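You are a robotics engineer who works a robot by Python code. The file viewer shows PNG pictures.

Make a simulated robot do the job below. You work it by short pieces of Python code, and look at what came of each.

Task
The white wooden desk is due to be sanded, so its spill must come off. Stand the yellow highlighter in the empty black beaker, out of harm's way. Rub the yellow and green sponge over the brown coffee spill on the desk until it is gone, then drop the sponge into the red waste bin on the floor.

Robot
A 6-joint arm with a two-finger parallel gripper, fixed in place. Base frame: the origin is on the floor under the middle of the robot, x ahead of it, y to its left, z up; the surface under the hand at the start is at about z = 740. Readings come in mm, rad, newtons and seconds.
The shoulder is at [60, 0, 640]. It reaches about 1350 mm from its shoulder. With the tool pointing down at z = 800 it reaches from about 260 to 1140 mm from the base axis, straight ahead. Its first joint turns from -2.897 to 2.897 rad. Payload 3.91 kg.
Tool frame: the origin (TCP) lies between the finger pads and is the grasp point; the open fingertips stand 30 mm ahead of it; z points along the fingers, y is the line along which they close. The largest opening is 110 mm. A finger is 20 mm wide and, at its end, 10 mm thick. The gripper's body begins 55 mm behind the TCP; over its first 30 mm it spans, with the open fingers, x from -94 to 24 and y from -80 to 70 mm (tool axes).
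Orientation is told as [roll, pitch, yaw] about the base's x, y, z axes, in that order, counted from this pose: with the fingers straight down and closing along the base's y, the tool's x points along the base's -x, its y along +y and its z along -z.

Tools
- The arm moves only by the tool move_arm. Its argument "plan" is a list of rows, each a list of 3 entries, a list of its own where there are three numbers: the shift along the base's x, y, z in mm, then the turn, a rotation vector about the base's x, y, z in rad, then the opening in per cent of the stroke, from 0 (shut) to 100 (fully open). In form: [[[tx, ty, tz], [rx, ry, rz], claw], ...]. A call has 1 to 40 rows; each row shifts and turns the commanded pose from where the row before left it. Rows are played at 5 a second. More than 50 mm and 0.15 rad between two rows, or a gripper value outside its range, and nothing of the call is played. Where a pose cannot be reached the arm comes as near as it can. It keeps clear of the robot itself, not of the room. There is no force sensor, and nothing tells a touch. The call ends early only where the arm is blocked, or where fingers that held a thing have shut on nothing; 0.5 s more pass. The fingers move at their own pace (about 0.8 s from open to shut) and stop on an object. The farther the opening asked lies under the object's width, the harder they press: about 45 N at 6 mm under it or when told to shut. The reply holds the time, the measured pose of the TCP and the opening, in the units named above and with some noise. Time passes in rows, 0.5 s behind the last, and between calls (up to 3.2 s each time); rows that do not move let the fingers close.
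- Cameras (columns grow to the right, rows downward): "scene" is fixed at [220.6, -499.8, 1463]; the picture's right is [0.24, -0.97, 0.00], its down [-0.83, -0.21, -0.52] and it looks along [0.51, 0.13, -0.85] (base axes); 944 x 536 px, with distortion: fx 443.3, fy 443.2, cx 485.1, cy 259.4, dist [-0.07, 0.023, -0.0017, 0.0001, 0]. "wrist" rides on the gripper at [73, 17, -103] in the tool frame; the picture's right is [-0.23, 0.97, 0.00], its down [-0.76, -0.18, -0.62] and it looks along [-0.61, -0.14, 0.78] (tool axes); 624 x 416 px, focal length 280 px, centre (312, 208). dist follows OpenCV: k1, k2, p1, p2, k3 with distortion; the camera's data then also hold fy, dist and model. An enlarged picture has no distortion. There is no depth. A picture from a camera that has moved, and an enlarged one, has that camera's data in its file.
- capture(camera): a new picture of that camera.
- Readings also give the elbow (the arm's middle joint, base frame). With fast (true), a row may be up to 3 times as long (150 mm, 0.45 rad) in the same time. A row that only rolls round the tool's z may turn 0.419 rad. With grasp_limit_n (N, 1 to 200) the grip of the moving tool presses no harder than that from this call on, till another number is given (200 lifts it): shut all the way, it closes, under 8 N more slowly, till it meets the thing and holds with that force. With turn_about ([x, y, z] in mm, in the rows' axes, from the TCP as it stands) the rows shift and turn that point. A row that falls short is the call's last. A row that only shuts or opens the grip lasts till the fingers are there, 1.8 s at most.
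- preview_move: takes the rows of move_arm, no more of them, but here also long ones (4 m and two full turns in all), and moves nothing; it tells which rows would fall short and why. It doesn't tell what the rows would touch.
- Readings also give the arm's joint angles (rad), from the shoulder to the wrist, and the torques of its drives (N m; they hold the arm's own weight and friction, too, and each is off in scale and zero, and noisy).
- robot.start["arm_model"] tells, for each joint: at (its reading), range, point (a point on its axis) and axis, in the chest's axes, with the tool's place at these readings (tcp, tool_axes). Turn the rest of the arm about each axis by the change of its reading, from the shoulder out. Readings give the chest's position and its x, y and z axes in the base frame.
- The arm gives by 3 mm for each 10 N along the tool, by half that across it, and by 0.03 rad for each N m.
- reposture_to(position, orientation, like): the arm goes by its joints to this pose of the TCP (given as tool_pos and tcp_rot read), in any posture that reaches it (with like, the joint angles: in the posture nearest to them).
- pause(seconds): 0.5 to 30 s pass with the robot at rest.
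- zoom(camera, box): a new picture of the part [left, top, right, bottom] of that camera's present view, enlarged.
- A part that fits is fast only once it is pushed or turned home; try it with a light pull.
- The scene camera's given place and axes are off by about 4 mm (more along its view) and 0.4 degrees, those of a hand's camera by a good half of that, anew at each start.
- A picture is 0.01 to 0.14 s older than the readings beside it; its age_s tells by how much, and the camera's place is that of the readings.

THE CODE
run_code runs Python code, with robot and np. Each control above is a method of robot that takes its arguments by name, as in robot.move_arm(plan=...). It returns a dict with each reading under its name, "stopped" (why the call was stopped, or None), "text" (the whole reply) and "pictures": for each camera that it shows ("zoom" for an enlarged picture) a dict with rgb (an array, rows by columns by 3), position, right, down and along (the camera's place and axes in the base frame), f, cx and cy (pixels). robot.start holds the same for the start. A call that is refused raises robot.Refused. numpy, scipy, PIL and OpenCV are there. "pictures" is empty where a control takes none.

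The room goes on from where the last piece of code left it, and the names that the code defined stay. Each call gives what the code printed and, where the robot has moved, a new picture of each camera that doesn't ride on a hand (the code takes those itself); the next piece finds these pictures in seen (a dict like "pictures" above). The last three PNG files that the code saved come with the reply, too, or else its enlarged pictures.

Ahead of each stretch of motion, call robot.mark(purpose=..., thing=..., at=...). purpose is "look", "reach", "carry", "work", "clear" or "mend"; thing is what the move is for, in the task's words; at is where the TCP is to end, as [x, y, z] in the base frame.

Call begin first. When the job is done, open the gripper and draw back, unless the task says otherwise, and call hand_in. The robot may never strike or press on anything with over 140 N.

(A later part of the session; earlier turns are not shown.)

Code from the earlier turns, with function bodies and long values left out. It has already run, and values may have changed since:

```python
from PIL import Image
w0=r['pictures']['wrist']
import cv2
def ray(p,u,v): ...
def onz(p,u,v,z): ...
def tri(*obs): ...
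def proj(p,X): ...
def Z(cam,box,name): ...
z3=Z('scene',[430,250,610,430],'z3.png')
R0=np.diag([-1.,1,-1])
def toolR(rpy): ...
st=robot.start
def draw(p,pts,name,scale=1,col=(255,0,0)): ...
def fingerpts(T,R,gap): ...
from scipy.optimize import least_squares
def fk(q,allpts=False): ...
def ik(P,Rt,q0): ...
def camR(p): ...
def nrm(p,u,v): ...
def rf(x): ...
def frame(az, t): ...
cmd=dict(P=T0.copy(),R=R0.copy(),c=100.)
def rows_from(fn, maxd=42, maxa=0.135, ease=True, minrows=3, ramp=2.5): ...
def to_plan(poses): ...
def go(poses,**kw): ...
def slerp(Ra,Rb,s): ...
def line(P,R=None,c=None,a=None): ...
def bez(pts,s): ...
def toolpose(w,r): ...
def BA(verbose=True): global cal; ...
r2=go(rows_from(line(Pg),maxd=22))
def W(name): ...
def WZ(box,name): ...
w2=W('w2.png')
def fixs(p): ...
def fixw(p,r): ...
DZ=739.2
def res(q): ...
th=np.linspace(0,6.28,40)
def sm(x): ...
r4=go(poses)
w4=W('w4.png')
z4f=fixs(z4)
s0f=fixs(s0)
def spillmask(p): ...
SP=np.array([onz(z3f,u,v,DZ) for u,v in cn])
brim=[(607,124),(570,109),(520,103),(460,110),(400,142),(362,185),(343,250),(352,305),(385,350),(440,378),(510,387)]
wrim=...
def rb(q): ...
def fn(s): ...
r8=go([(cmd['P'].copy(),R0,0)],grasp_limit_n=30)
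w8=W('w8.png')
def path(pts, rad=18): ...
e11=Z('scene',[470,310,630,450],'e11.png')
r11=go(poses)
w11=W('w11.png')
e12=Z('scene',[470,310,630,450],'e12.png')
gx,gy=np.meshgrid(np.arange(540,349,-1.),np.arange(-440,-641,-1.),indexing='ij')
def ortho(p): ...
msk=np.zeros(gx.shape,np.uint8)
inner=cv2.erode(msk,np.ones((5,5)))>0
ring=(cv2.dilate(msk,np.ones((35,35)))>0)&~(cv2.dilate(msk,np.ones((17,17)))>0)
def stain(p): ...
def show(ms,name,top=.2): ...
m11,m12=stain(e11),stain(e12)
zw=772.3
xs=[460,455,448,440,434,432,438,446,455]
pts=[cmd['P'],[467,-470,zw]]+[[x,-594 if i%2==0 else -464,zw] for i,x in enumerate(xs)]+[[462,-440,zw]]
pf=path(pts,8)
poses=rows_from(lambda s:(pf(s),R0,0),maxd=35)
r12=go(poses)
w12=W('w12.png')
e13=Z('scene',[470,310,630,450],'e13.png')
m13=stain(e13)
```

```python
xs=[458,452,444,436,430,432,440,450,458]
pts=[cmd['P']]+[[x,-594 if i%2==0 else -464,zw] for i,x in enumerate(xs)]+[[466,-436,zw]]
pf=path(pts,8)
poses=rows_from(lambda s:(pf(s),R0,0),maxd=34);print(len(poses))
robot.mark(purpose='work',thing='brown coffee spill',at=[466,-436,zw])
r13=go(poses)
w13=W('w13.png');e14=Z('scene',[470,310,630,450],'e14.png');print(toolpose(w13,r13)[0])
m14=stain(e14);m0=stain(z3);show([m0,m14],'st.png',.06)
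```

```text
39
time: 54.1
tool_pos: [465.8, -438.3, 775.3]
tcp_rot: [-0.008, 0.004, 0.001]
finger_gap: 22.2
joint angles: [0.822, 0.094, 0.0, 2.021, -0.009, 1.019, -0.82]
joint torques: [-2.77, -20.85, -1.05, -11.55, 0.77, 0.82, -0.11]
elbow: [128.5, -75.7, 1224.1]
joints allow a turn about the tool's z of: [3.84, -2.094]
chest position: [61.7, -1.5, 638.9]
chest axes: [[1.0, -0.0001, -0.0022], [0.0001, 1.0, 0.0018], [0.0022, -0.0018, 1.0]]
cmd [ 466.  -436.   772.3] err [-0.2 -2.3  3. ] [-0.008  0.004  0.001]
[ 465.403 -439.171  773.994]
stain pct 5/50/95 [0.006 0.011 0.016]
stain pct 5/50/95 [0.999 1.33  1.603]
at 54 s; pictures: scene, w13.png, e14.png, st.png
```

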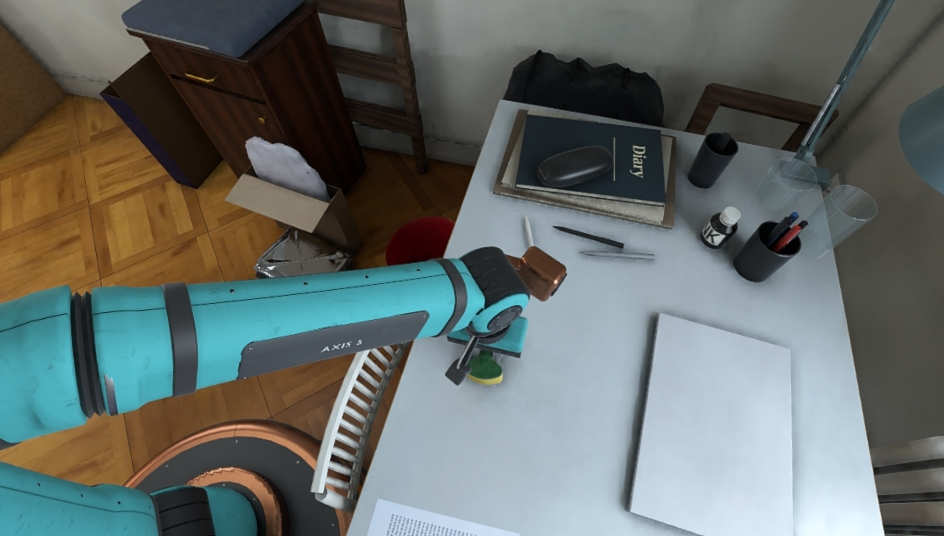

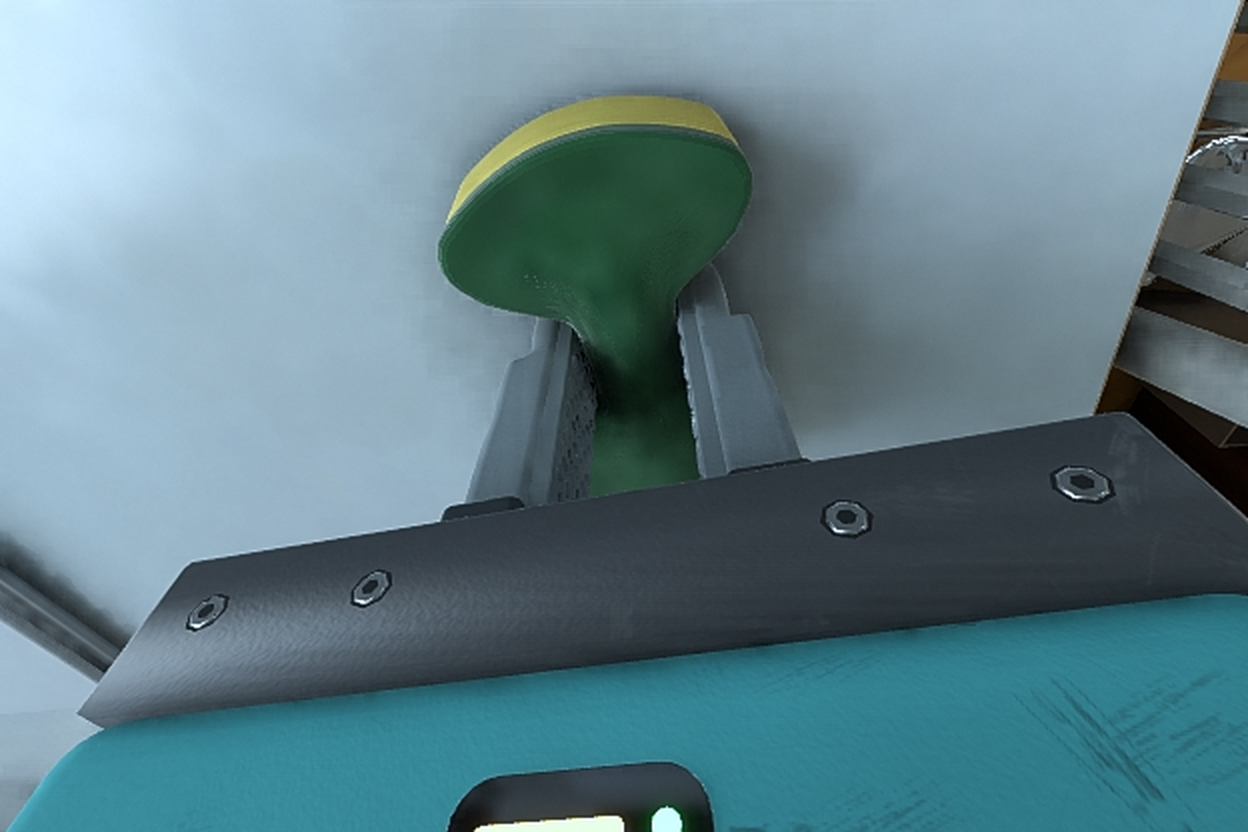

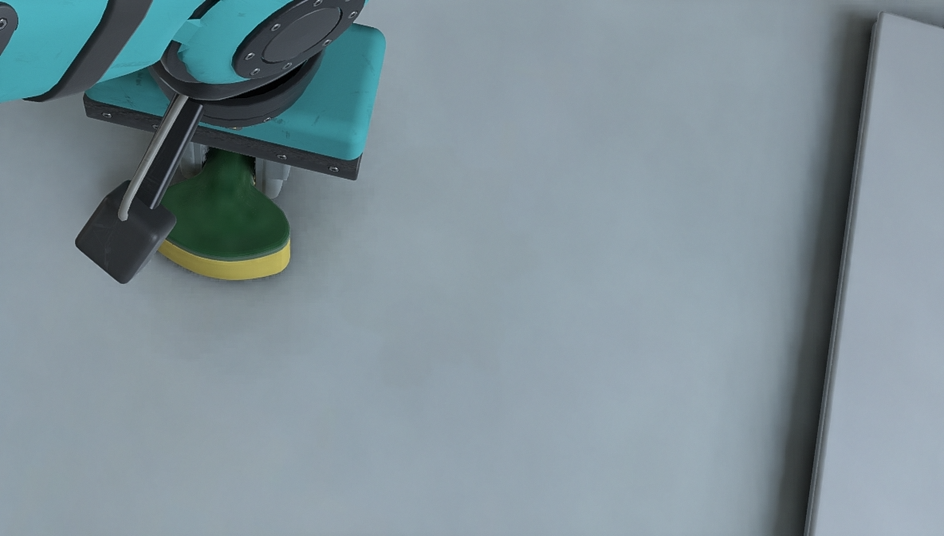

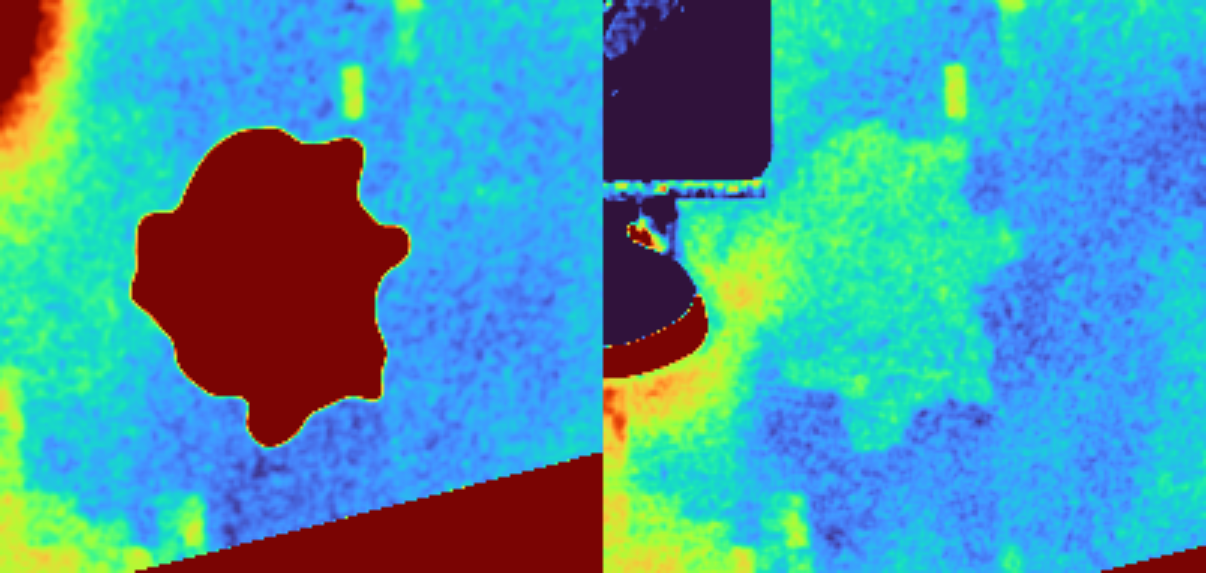

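```python
xs=[452,438,432,440,454]
pts=[cmd['P']]+[[x,-594 if i%2==0 else -464,zw] for i,x in enumerate(xs)]+[[476,-436,zw]]
pf=path(pts,8)
poses=rows_from(lambda s:(pf(s),R0,0),maxd=28);print(len(poses))
robot.mark(purpose='work',thing='brown coffee spill',at=[476,-436,zw])
r14=go(poses)
w14=W('w14.png');e15=Z('scene',[470,310,630,450],'e15.png')
m15=stain(e15);show([m14,m15],'st.png',.06)
w8f=fixw(w8,r8)
wrim2=[(w8f,u/2,v/2) for u,v in[(982,238),(1002,255),(1015,290),(1012,325),(995,360),(972,384),(958,392)]]
def rb(q): return [np.hypot(*(onz(z4f,u,v,q[3])[:2]-q[:2]))-q[2] for u,v in brim]+[np.hypot(*(onz(p,u,v,q[3])[:2]-q[:2]))-q[2] for p,u,v in wrim+wrim2]
s=least_squares(rb,[950,-180,130,300]);print('bin',s.x,s.fun);BIN=s.x
```

```text
31
time: 60.7
tool_pos: [475.1, -438.0, 774.3]
tcp_rot: [-0.008, 0.004, 0.0]
finger_gap: 22.2
joint angles: [0.812, 0.105, 0.0, 2.007, -0.009, 1.023, -0.808]
joint torques: [-2.39, -21.19, -1.04, -10.77, 0.89, 0.51, -0.13]
elbow: [133.7, -78.3, 1225.0]
joints allow a turn about the tool's z of: [3.84, -2.094]
chest position: [61.7, -1.4, 638.9]
chest axes: [[1.0, -0.0001, -0.0022], [0.0001, 1.0, 0.0017], [0.0022, -0.0017, 1.0]]
cmd [ 476.  -436.   772.3] err [-0.9 -2.   2. ] [-0.008  0.004  0.   ]
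stain pct 5/50/95 [0.005 0.01  0.015]
bin [ 908.255 -139.918  140.76   271.891] [-1.61  -1.013 -1.023  1.986  1.422  0.685 -0.35   1.589  2.718  0.787
  0.542  0.949 -0.493 -0.87  -2.008 -2.304 -1.056  0.184 -0.423 -0.854
 -1.117 -2.076 -0.105  2.904  2.878 -1.344]
at 61 s; pictures: scene, w14.png, e15.png, st.png
```

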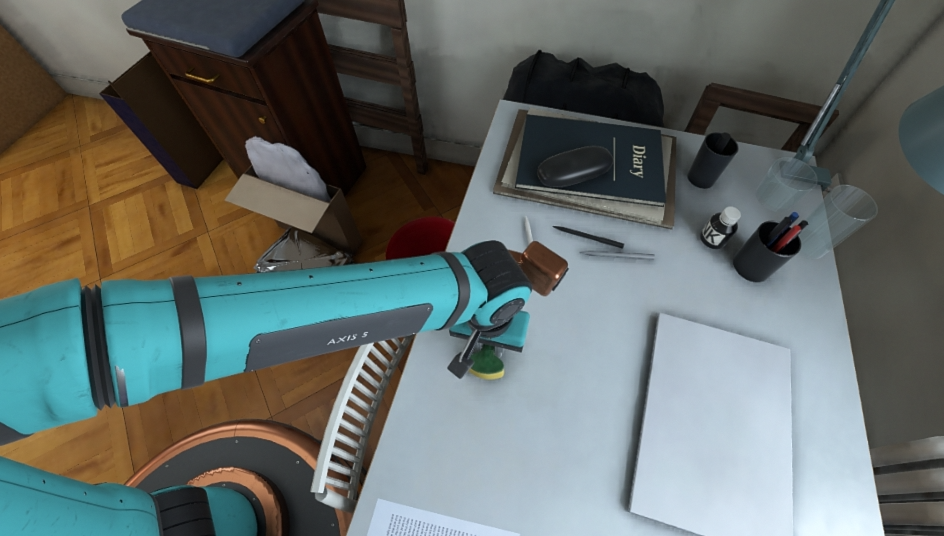

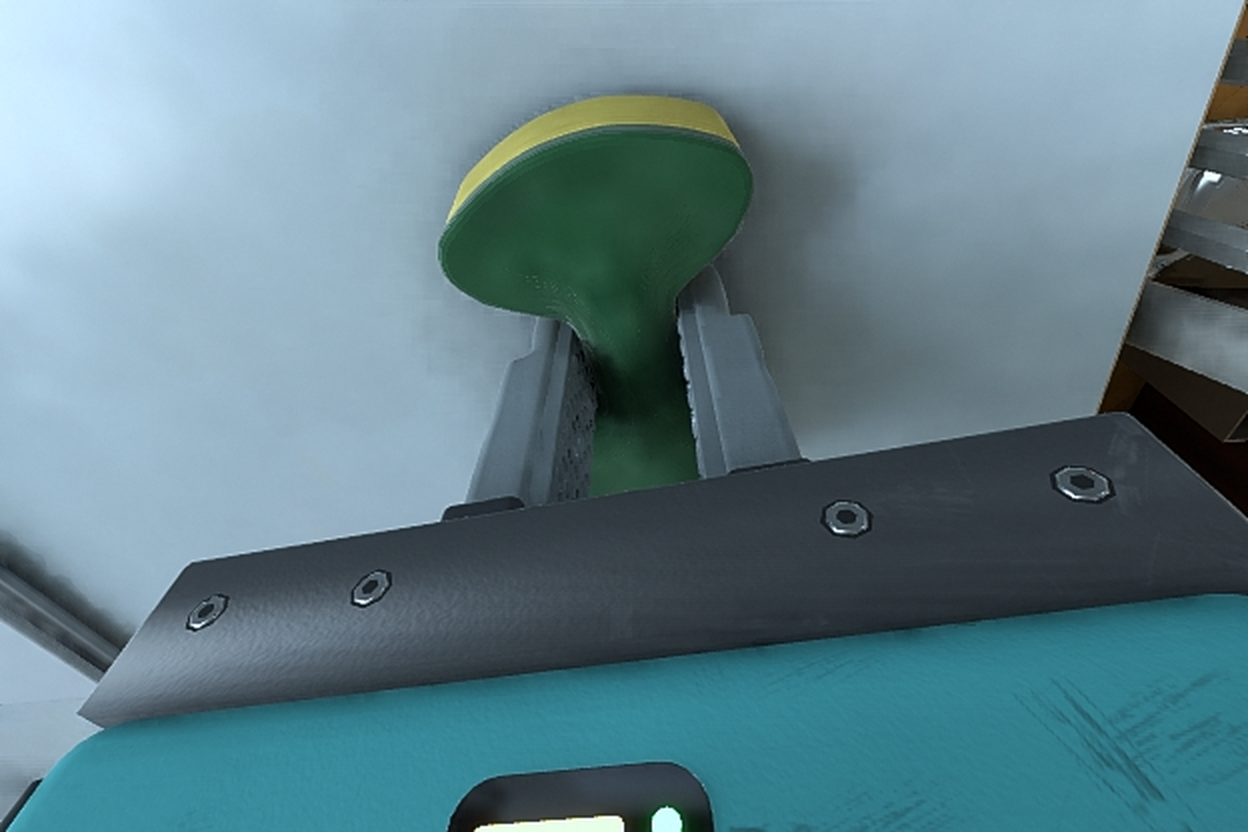

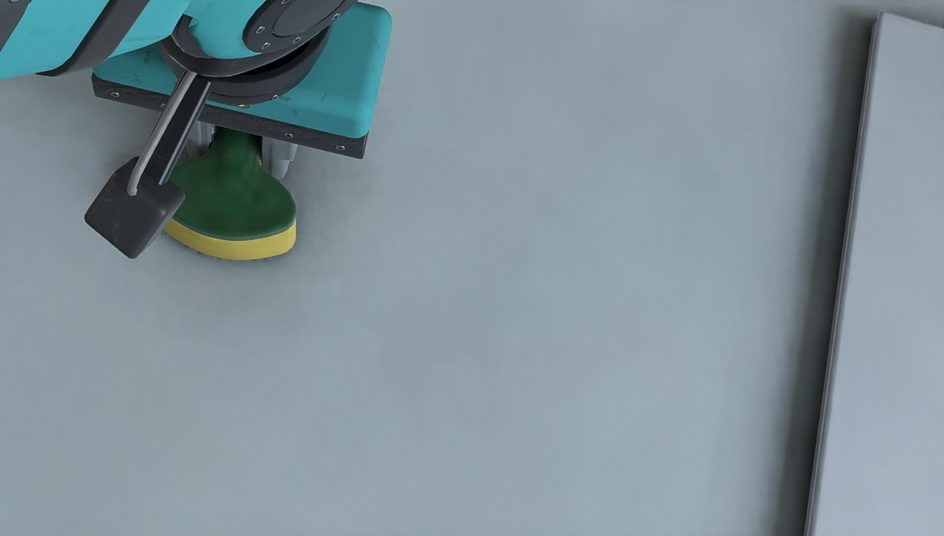

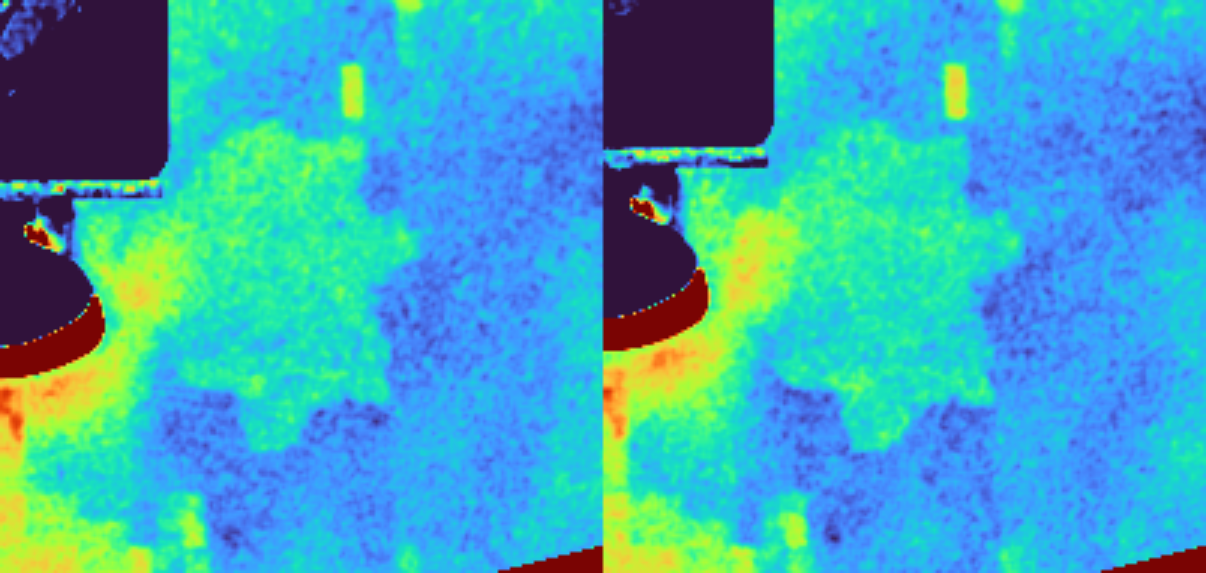

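```python
def intool(p,T,R):
    q=dict(p);q.update(position=R.T@(p['position']-T),right=R.T@p['right'],down=R.T@p['down'],along=R.T@p['along']);return q
print('block centre',tri((intool(s0f,*toolpose(w4,r4)),798,48),(intool(s0f,*toolpose(w2,r2)),718,275),(intool(s0f,*toolpose(w14,r14)),545,268),(intool(s0f,*toolpose(w0,st)),628,76)))
pt=intool(s0f,*toolpose(w0,st));print('block edge',[onz(pt,667,55,z) for z in(-80,-110)],[onz(pt,625,119,z) for z in(-80,-110)])
Pa=cmd['P'].copy();Pd=np.array([905,-132,375.])
fn=lambda s:(bez([Pa,Pa+[0,0,110],[700,-290,900],[905,-110,960],[905,-128,700],Pd],s),R0,0)
poses=rows_from(fn,maxd=44,ramp=3.5);q=r14['joint angles']
for P,R,c in poses:
    q,e=ik(P,R,q);print(P.round(),'elbow',fk(q,True)[2][3].round(),round(e,1))
print(robot.preview_move(plan=to_plan(poses))['text'])
```

```text
block centre (array([ -84.9,  -61.3, -122.4]), [4.7, 3.8, 2.9, 6.2])
block edge [array([-192.05 , -113.117,  -80.   ]), array([-142.587, -104.349, -110.   ])] [array([-68.815, -74.111, -80.   ]), array([ -31.582,  -69.214, -110.   ])]
[ 477. -435.  784.] elbow [ 134.  -77. 1225.] 0.0
[ 486. -429.  806.] elbow [ 130.  -71. 1226.] 0.0
[ 508. -414.  830.] elbow [ 130.  -65. 1227.] 0.0
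[ 540. -392.  849.] elbow [ 136.  -62. 1227.] 0.0
[ 573. -369.  862.] elbow [ 146.  -62. 1225.] 0.0
[ 606. -345.  871.] elbow [ 159.  -62. 1223.] 0.0
[ 641. -320.  877.] elbow [ 175.  -63. 1220.] 0.0
[ 675. -295.  879.] elbow [ 194.  -64. 1216.] 0.0
[ 709. -269.  877.] elbow [ 216.  -65. 1210.] 0.0
[ 743. -244.  870.] elbow [ 240.  -64. 1203.] 0.0
[ 775. -220.  858.] elbow [ 266.  -63. 1194.] 0.0
[ 806. -197.  839.] elbow [ 292.  -61. 1184.] 0.0
[ 832. -177.  812.] elbow [ 319.  -59. 1172.] 0.0
[ 854. -161.  779.] elbow [ 344.  -58. 1159.] 0.0
[ 871. -150.  742.] elbow [ 368.  -57. 1146.] 0.0
[ 883. -142.  702.] elbow [ 389.  -57. 1132.] 0.0
[ 891. -136.  660.] elbow [ 410.  -57. 1117.] 0.0
[ 897. -133.  618.] elbow [ 430.  -59. 1102.] 0.0
[ 901. -131.  576.] elbow [ 449.  -61. 1085.] 0.0
[ 903. -131.  533.] elbow [ 469.  -63. 1067.] 0.0
[ 904. -131.  491.] elbow [ 488.  -66. 1048.] 0.0
[ 905. -131.  448.] elbow [ 507.  -69. 1026.] 0.0
[ 905. -131.  412.] elbow [ 523.  -72. 1006.] 0.0
[ 905. -132.  387.] elbow [533. -74. 992.] 0.0
[ 905. -132.  375.] elbow [538. -75. 985.] 0.0
every row is in reach
at 61 s; pictures: scene
```

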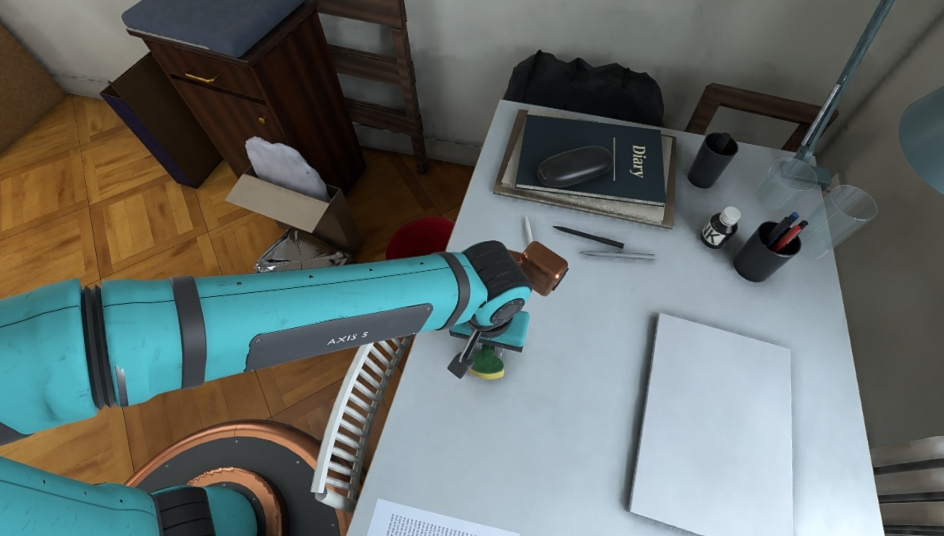

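```python
robot.mark(purpose='carry',thing='yellow and green sponge',at=[float(x) for x in Pd])
r15=go(poses)
w15=W('w15.png')
draw(fixw(w15,r15),[[BIN[0]+BIN[2]*np.cos(t),BIN[1]+BIN[2]*np.sin(t),BIN[3]] for t in th],'w15.png',2,(0,255,0))
e16=Z('scene',[430,280,650,460],'e16.png');m16=stain(e16)
e17=Z('scene',[330,170,510,330],'e17.png')
```

```text
time: 66.5
tool_pos: [904.5, -133.0, 374.9]
tcp_rot: [0.001, 0.002, -0.001]
finger_gap: 21.3
joint angles: [0.155, 0.862, 0.0, 1.623, -0.002, 0.653, -0.155]
joint torques: [1.28, -55.49, -1.26, -12.77, -0.21, -0.16, -0.18]
elbow: [534.2, -71.4, 988.2]
joints allow a turn about the tool's z of: [3.142, -2.793]
chest position: [63.6, -1.1, 638.4]
chest axes: [[1.0, 0.0, -0.006], [0.0, 1.0, 0.0008], [0.006, -0.0008, 1.0]]
cmd [ 905. -132.  375.] err [-0.5 -1.  -0.1] [ 0.001  0.002 -0.001]
stain pct 5/50/95 [-0.004  0.     0.004]
at 67 s; pictures: scene, w15.png, e16.png, e17.png
```

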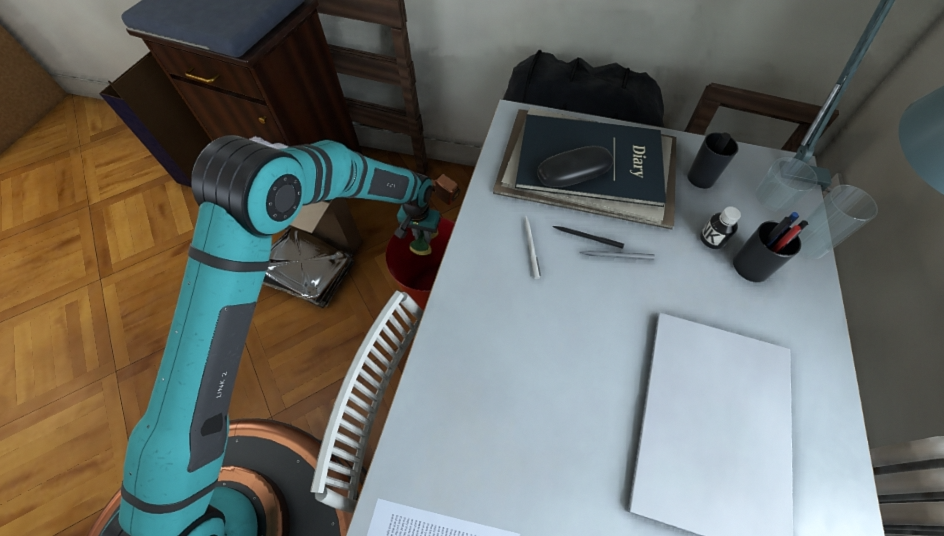

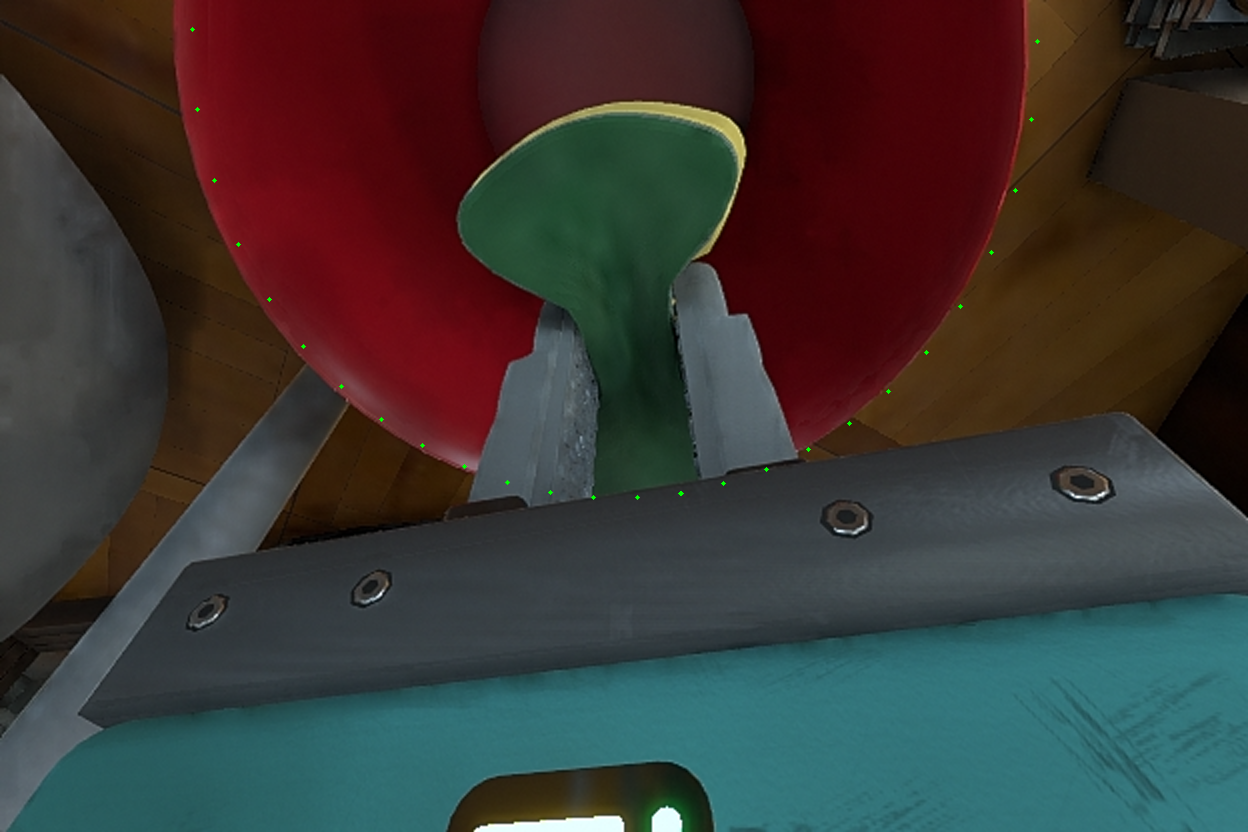

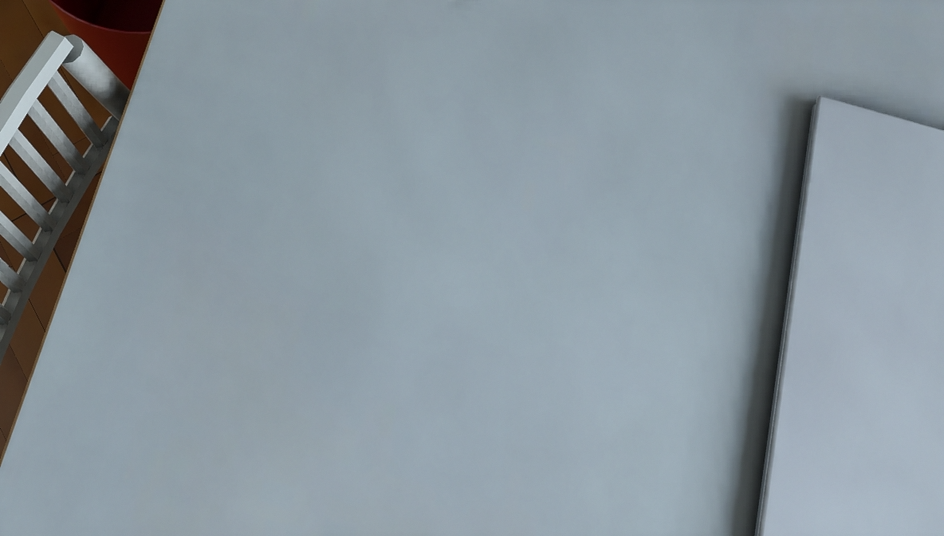

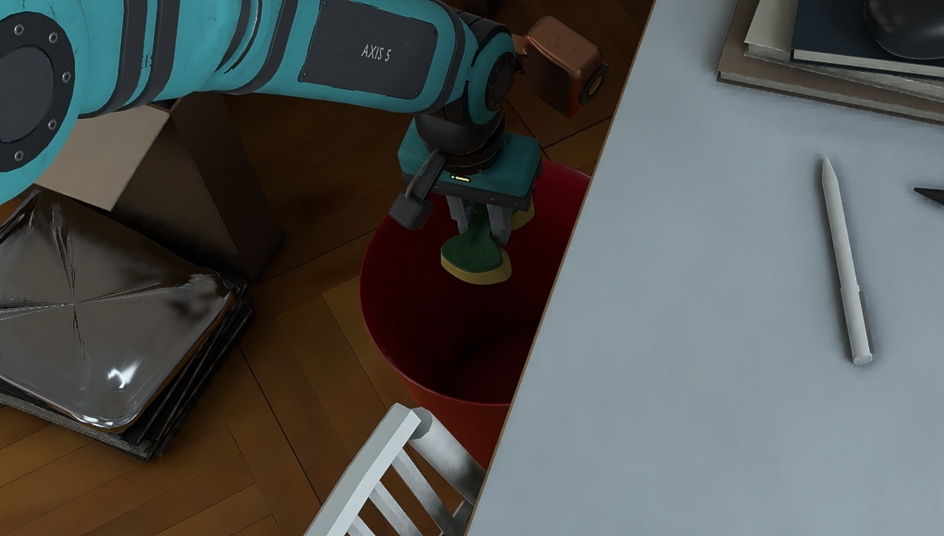

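```python
Pe=np.array([885,-125,560.]);P0=cmd['P'].copy()
robot.mark(purpose='clear',thing='yellow and green sponge',at=[float(x) for x in Pe])
r16=go([(P0,R0,100)]+rows_from(line(Pe,a=dict(P=P0,R=R0,c=100)),maxd=40,ramp=3))
w16=W('w16.png')
e18=Z('scene',[430,100,850,450],'e18.png')
e19=Z('scene',[470,310,630,450],'e19.png');show([stain(e19)],'st.png',.06)
Image.fromarray(w16['rgb']).resize((1248,832),Image.LANCZOS).save('w16.png');Image.fromarray(e18['rgb']).save('e18.png')
```

```text
time: 69.2
tool_pos: [884.9, -126.4, 559.4]
tcp_rot: [0.002, 0.004, 0.001]
finger_gap: 109.7
joint angles: [0.154, 0.63, 0.0, 1.651, 0.0, 0.859, -0.154]
joint torques: [0.63, -49.66, -1.25, -15.73, -0.3, -0.14, -0.14]
elbow: [441.7, -59.0, 1089.2]
joints allow a turn about the tool's z of: [3.142, -2.793]
chest position: [63.2, -1.0, 638.5]
chest axes: [[1.0, 0.0, -0.0054], [0.0, 1.0, 0.0007], [0.0054, -0.0007, 1.0]]
cmd [ 885. -125.  560.] err [-0.1 -1.4 -0.6] [0.002 0.004 0.001]
stain pct 5/50/95 [-0.005  0.     0.006]
at 69 s; pictures: scene, st.png, w16.png, e18.png
```

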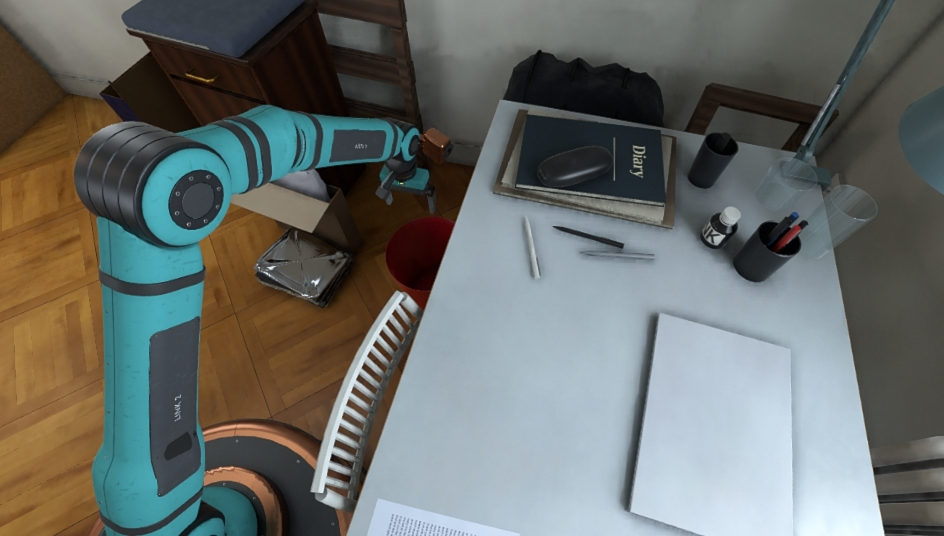

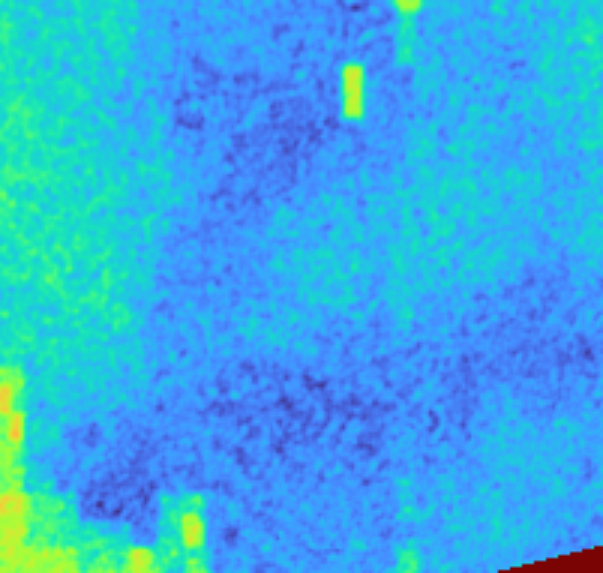

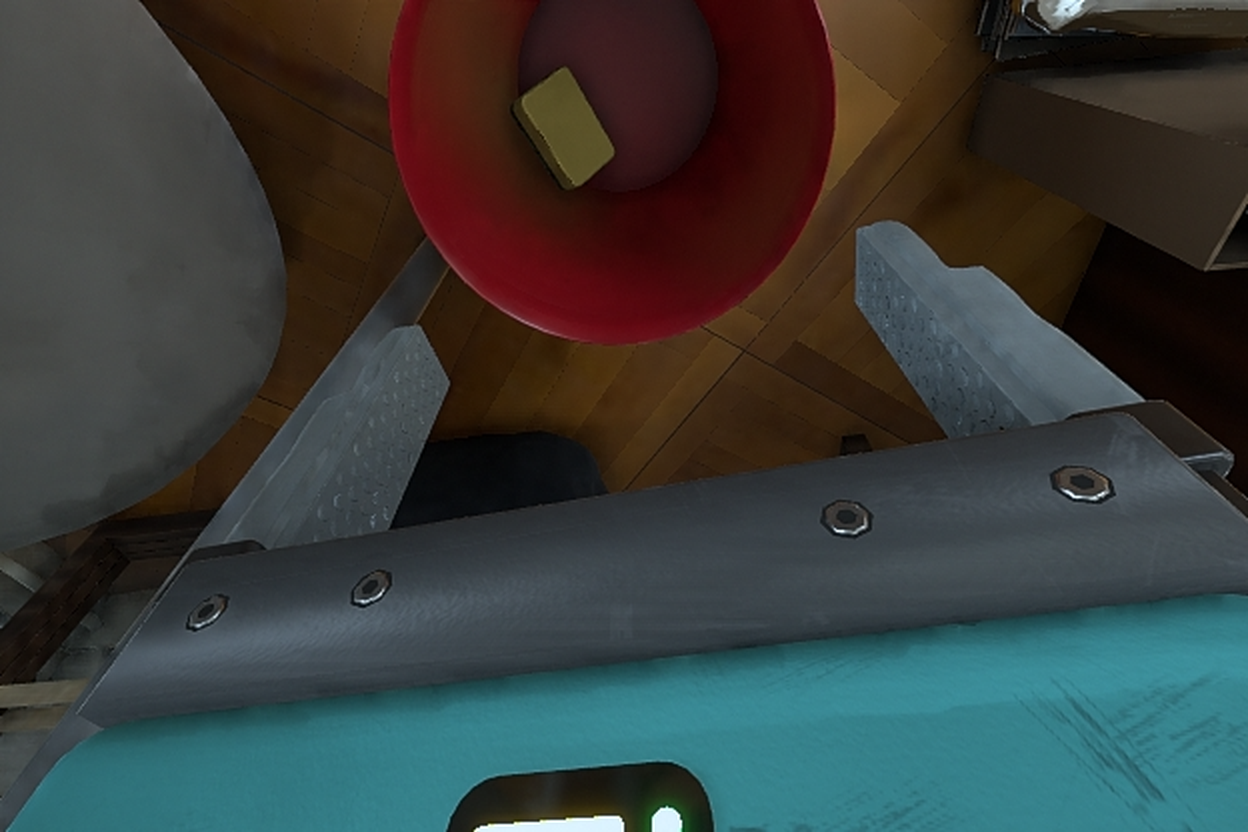

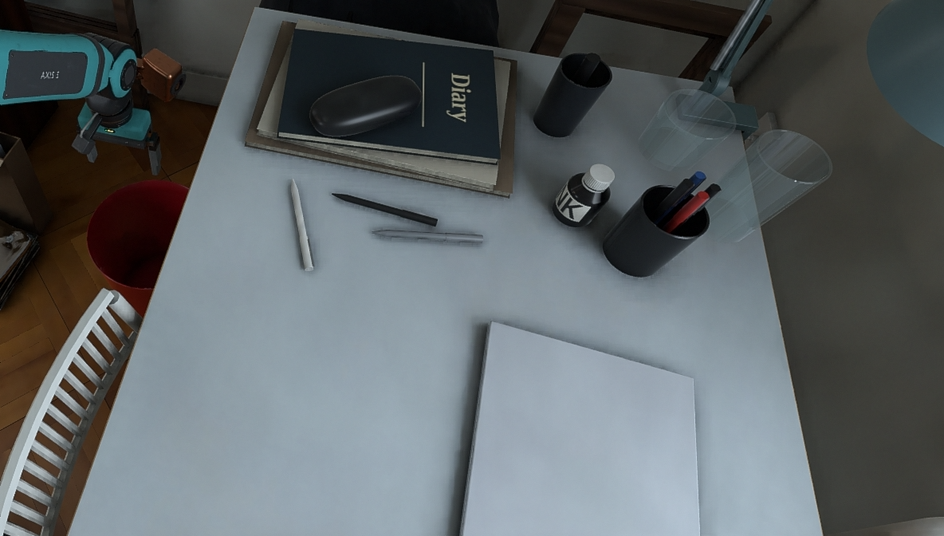

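Request:
hand_in()

```text
Handed in.
```

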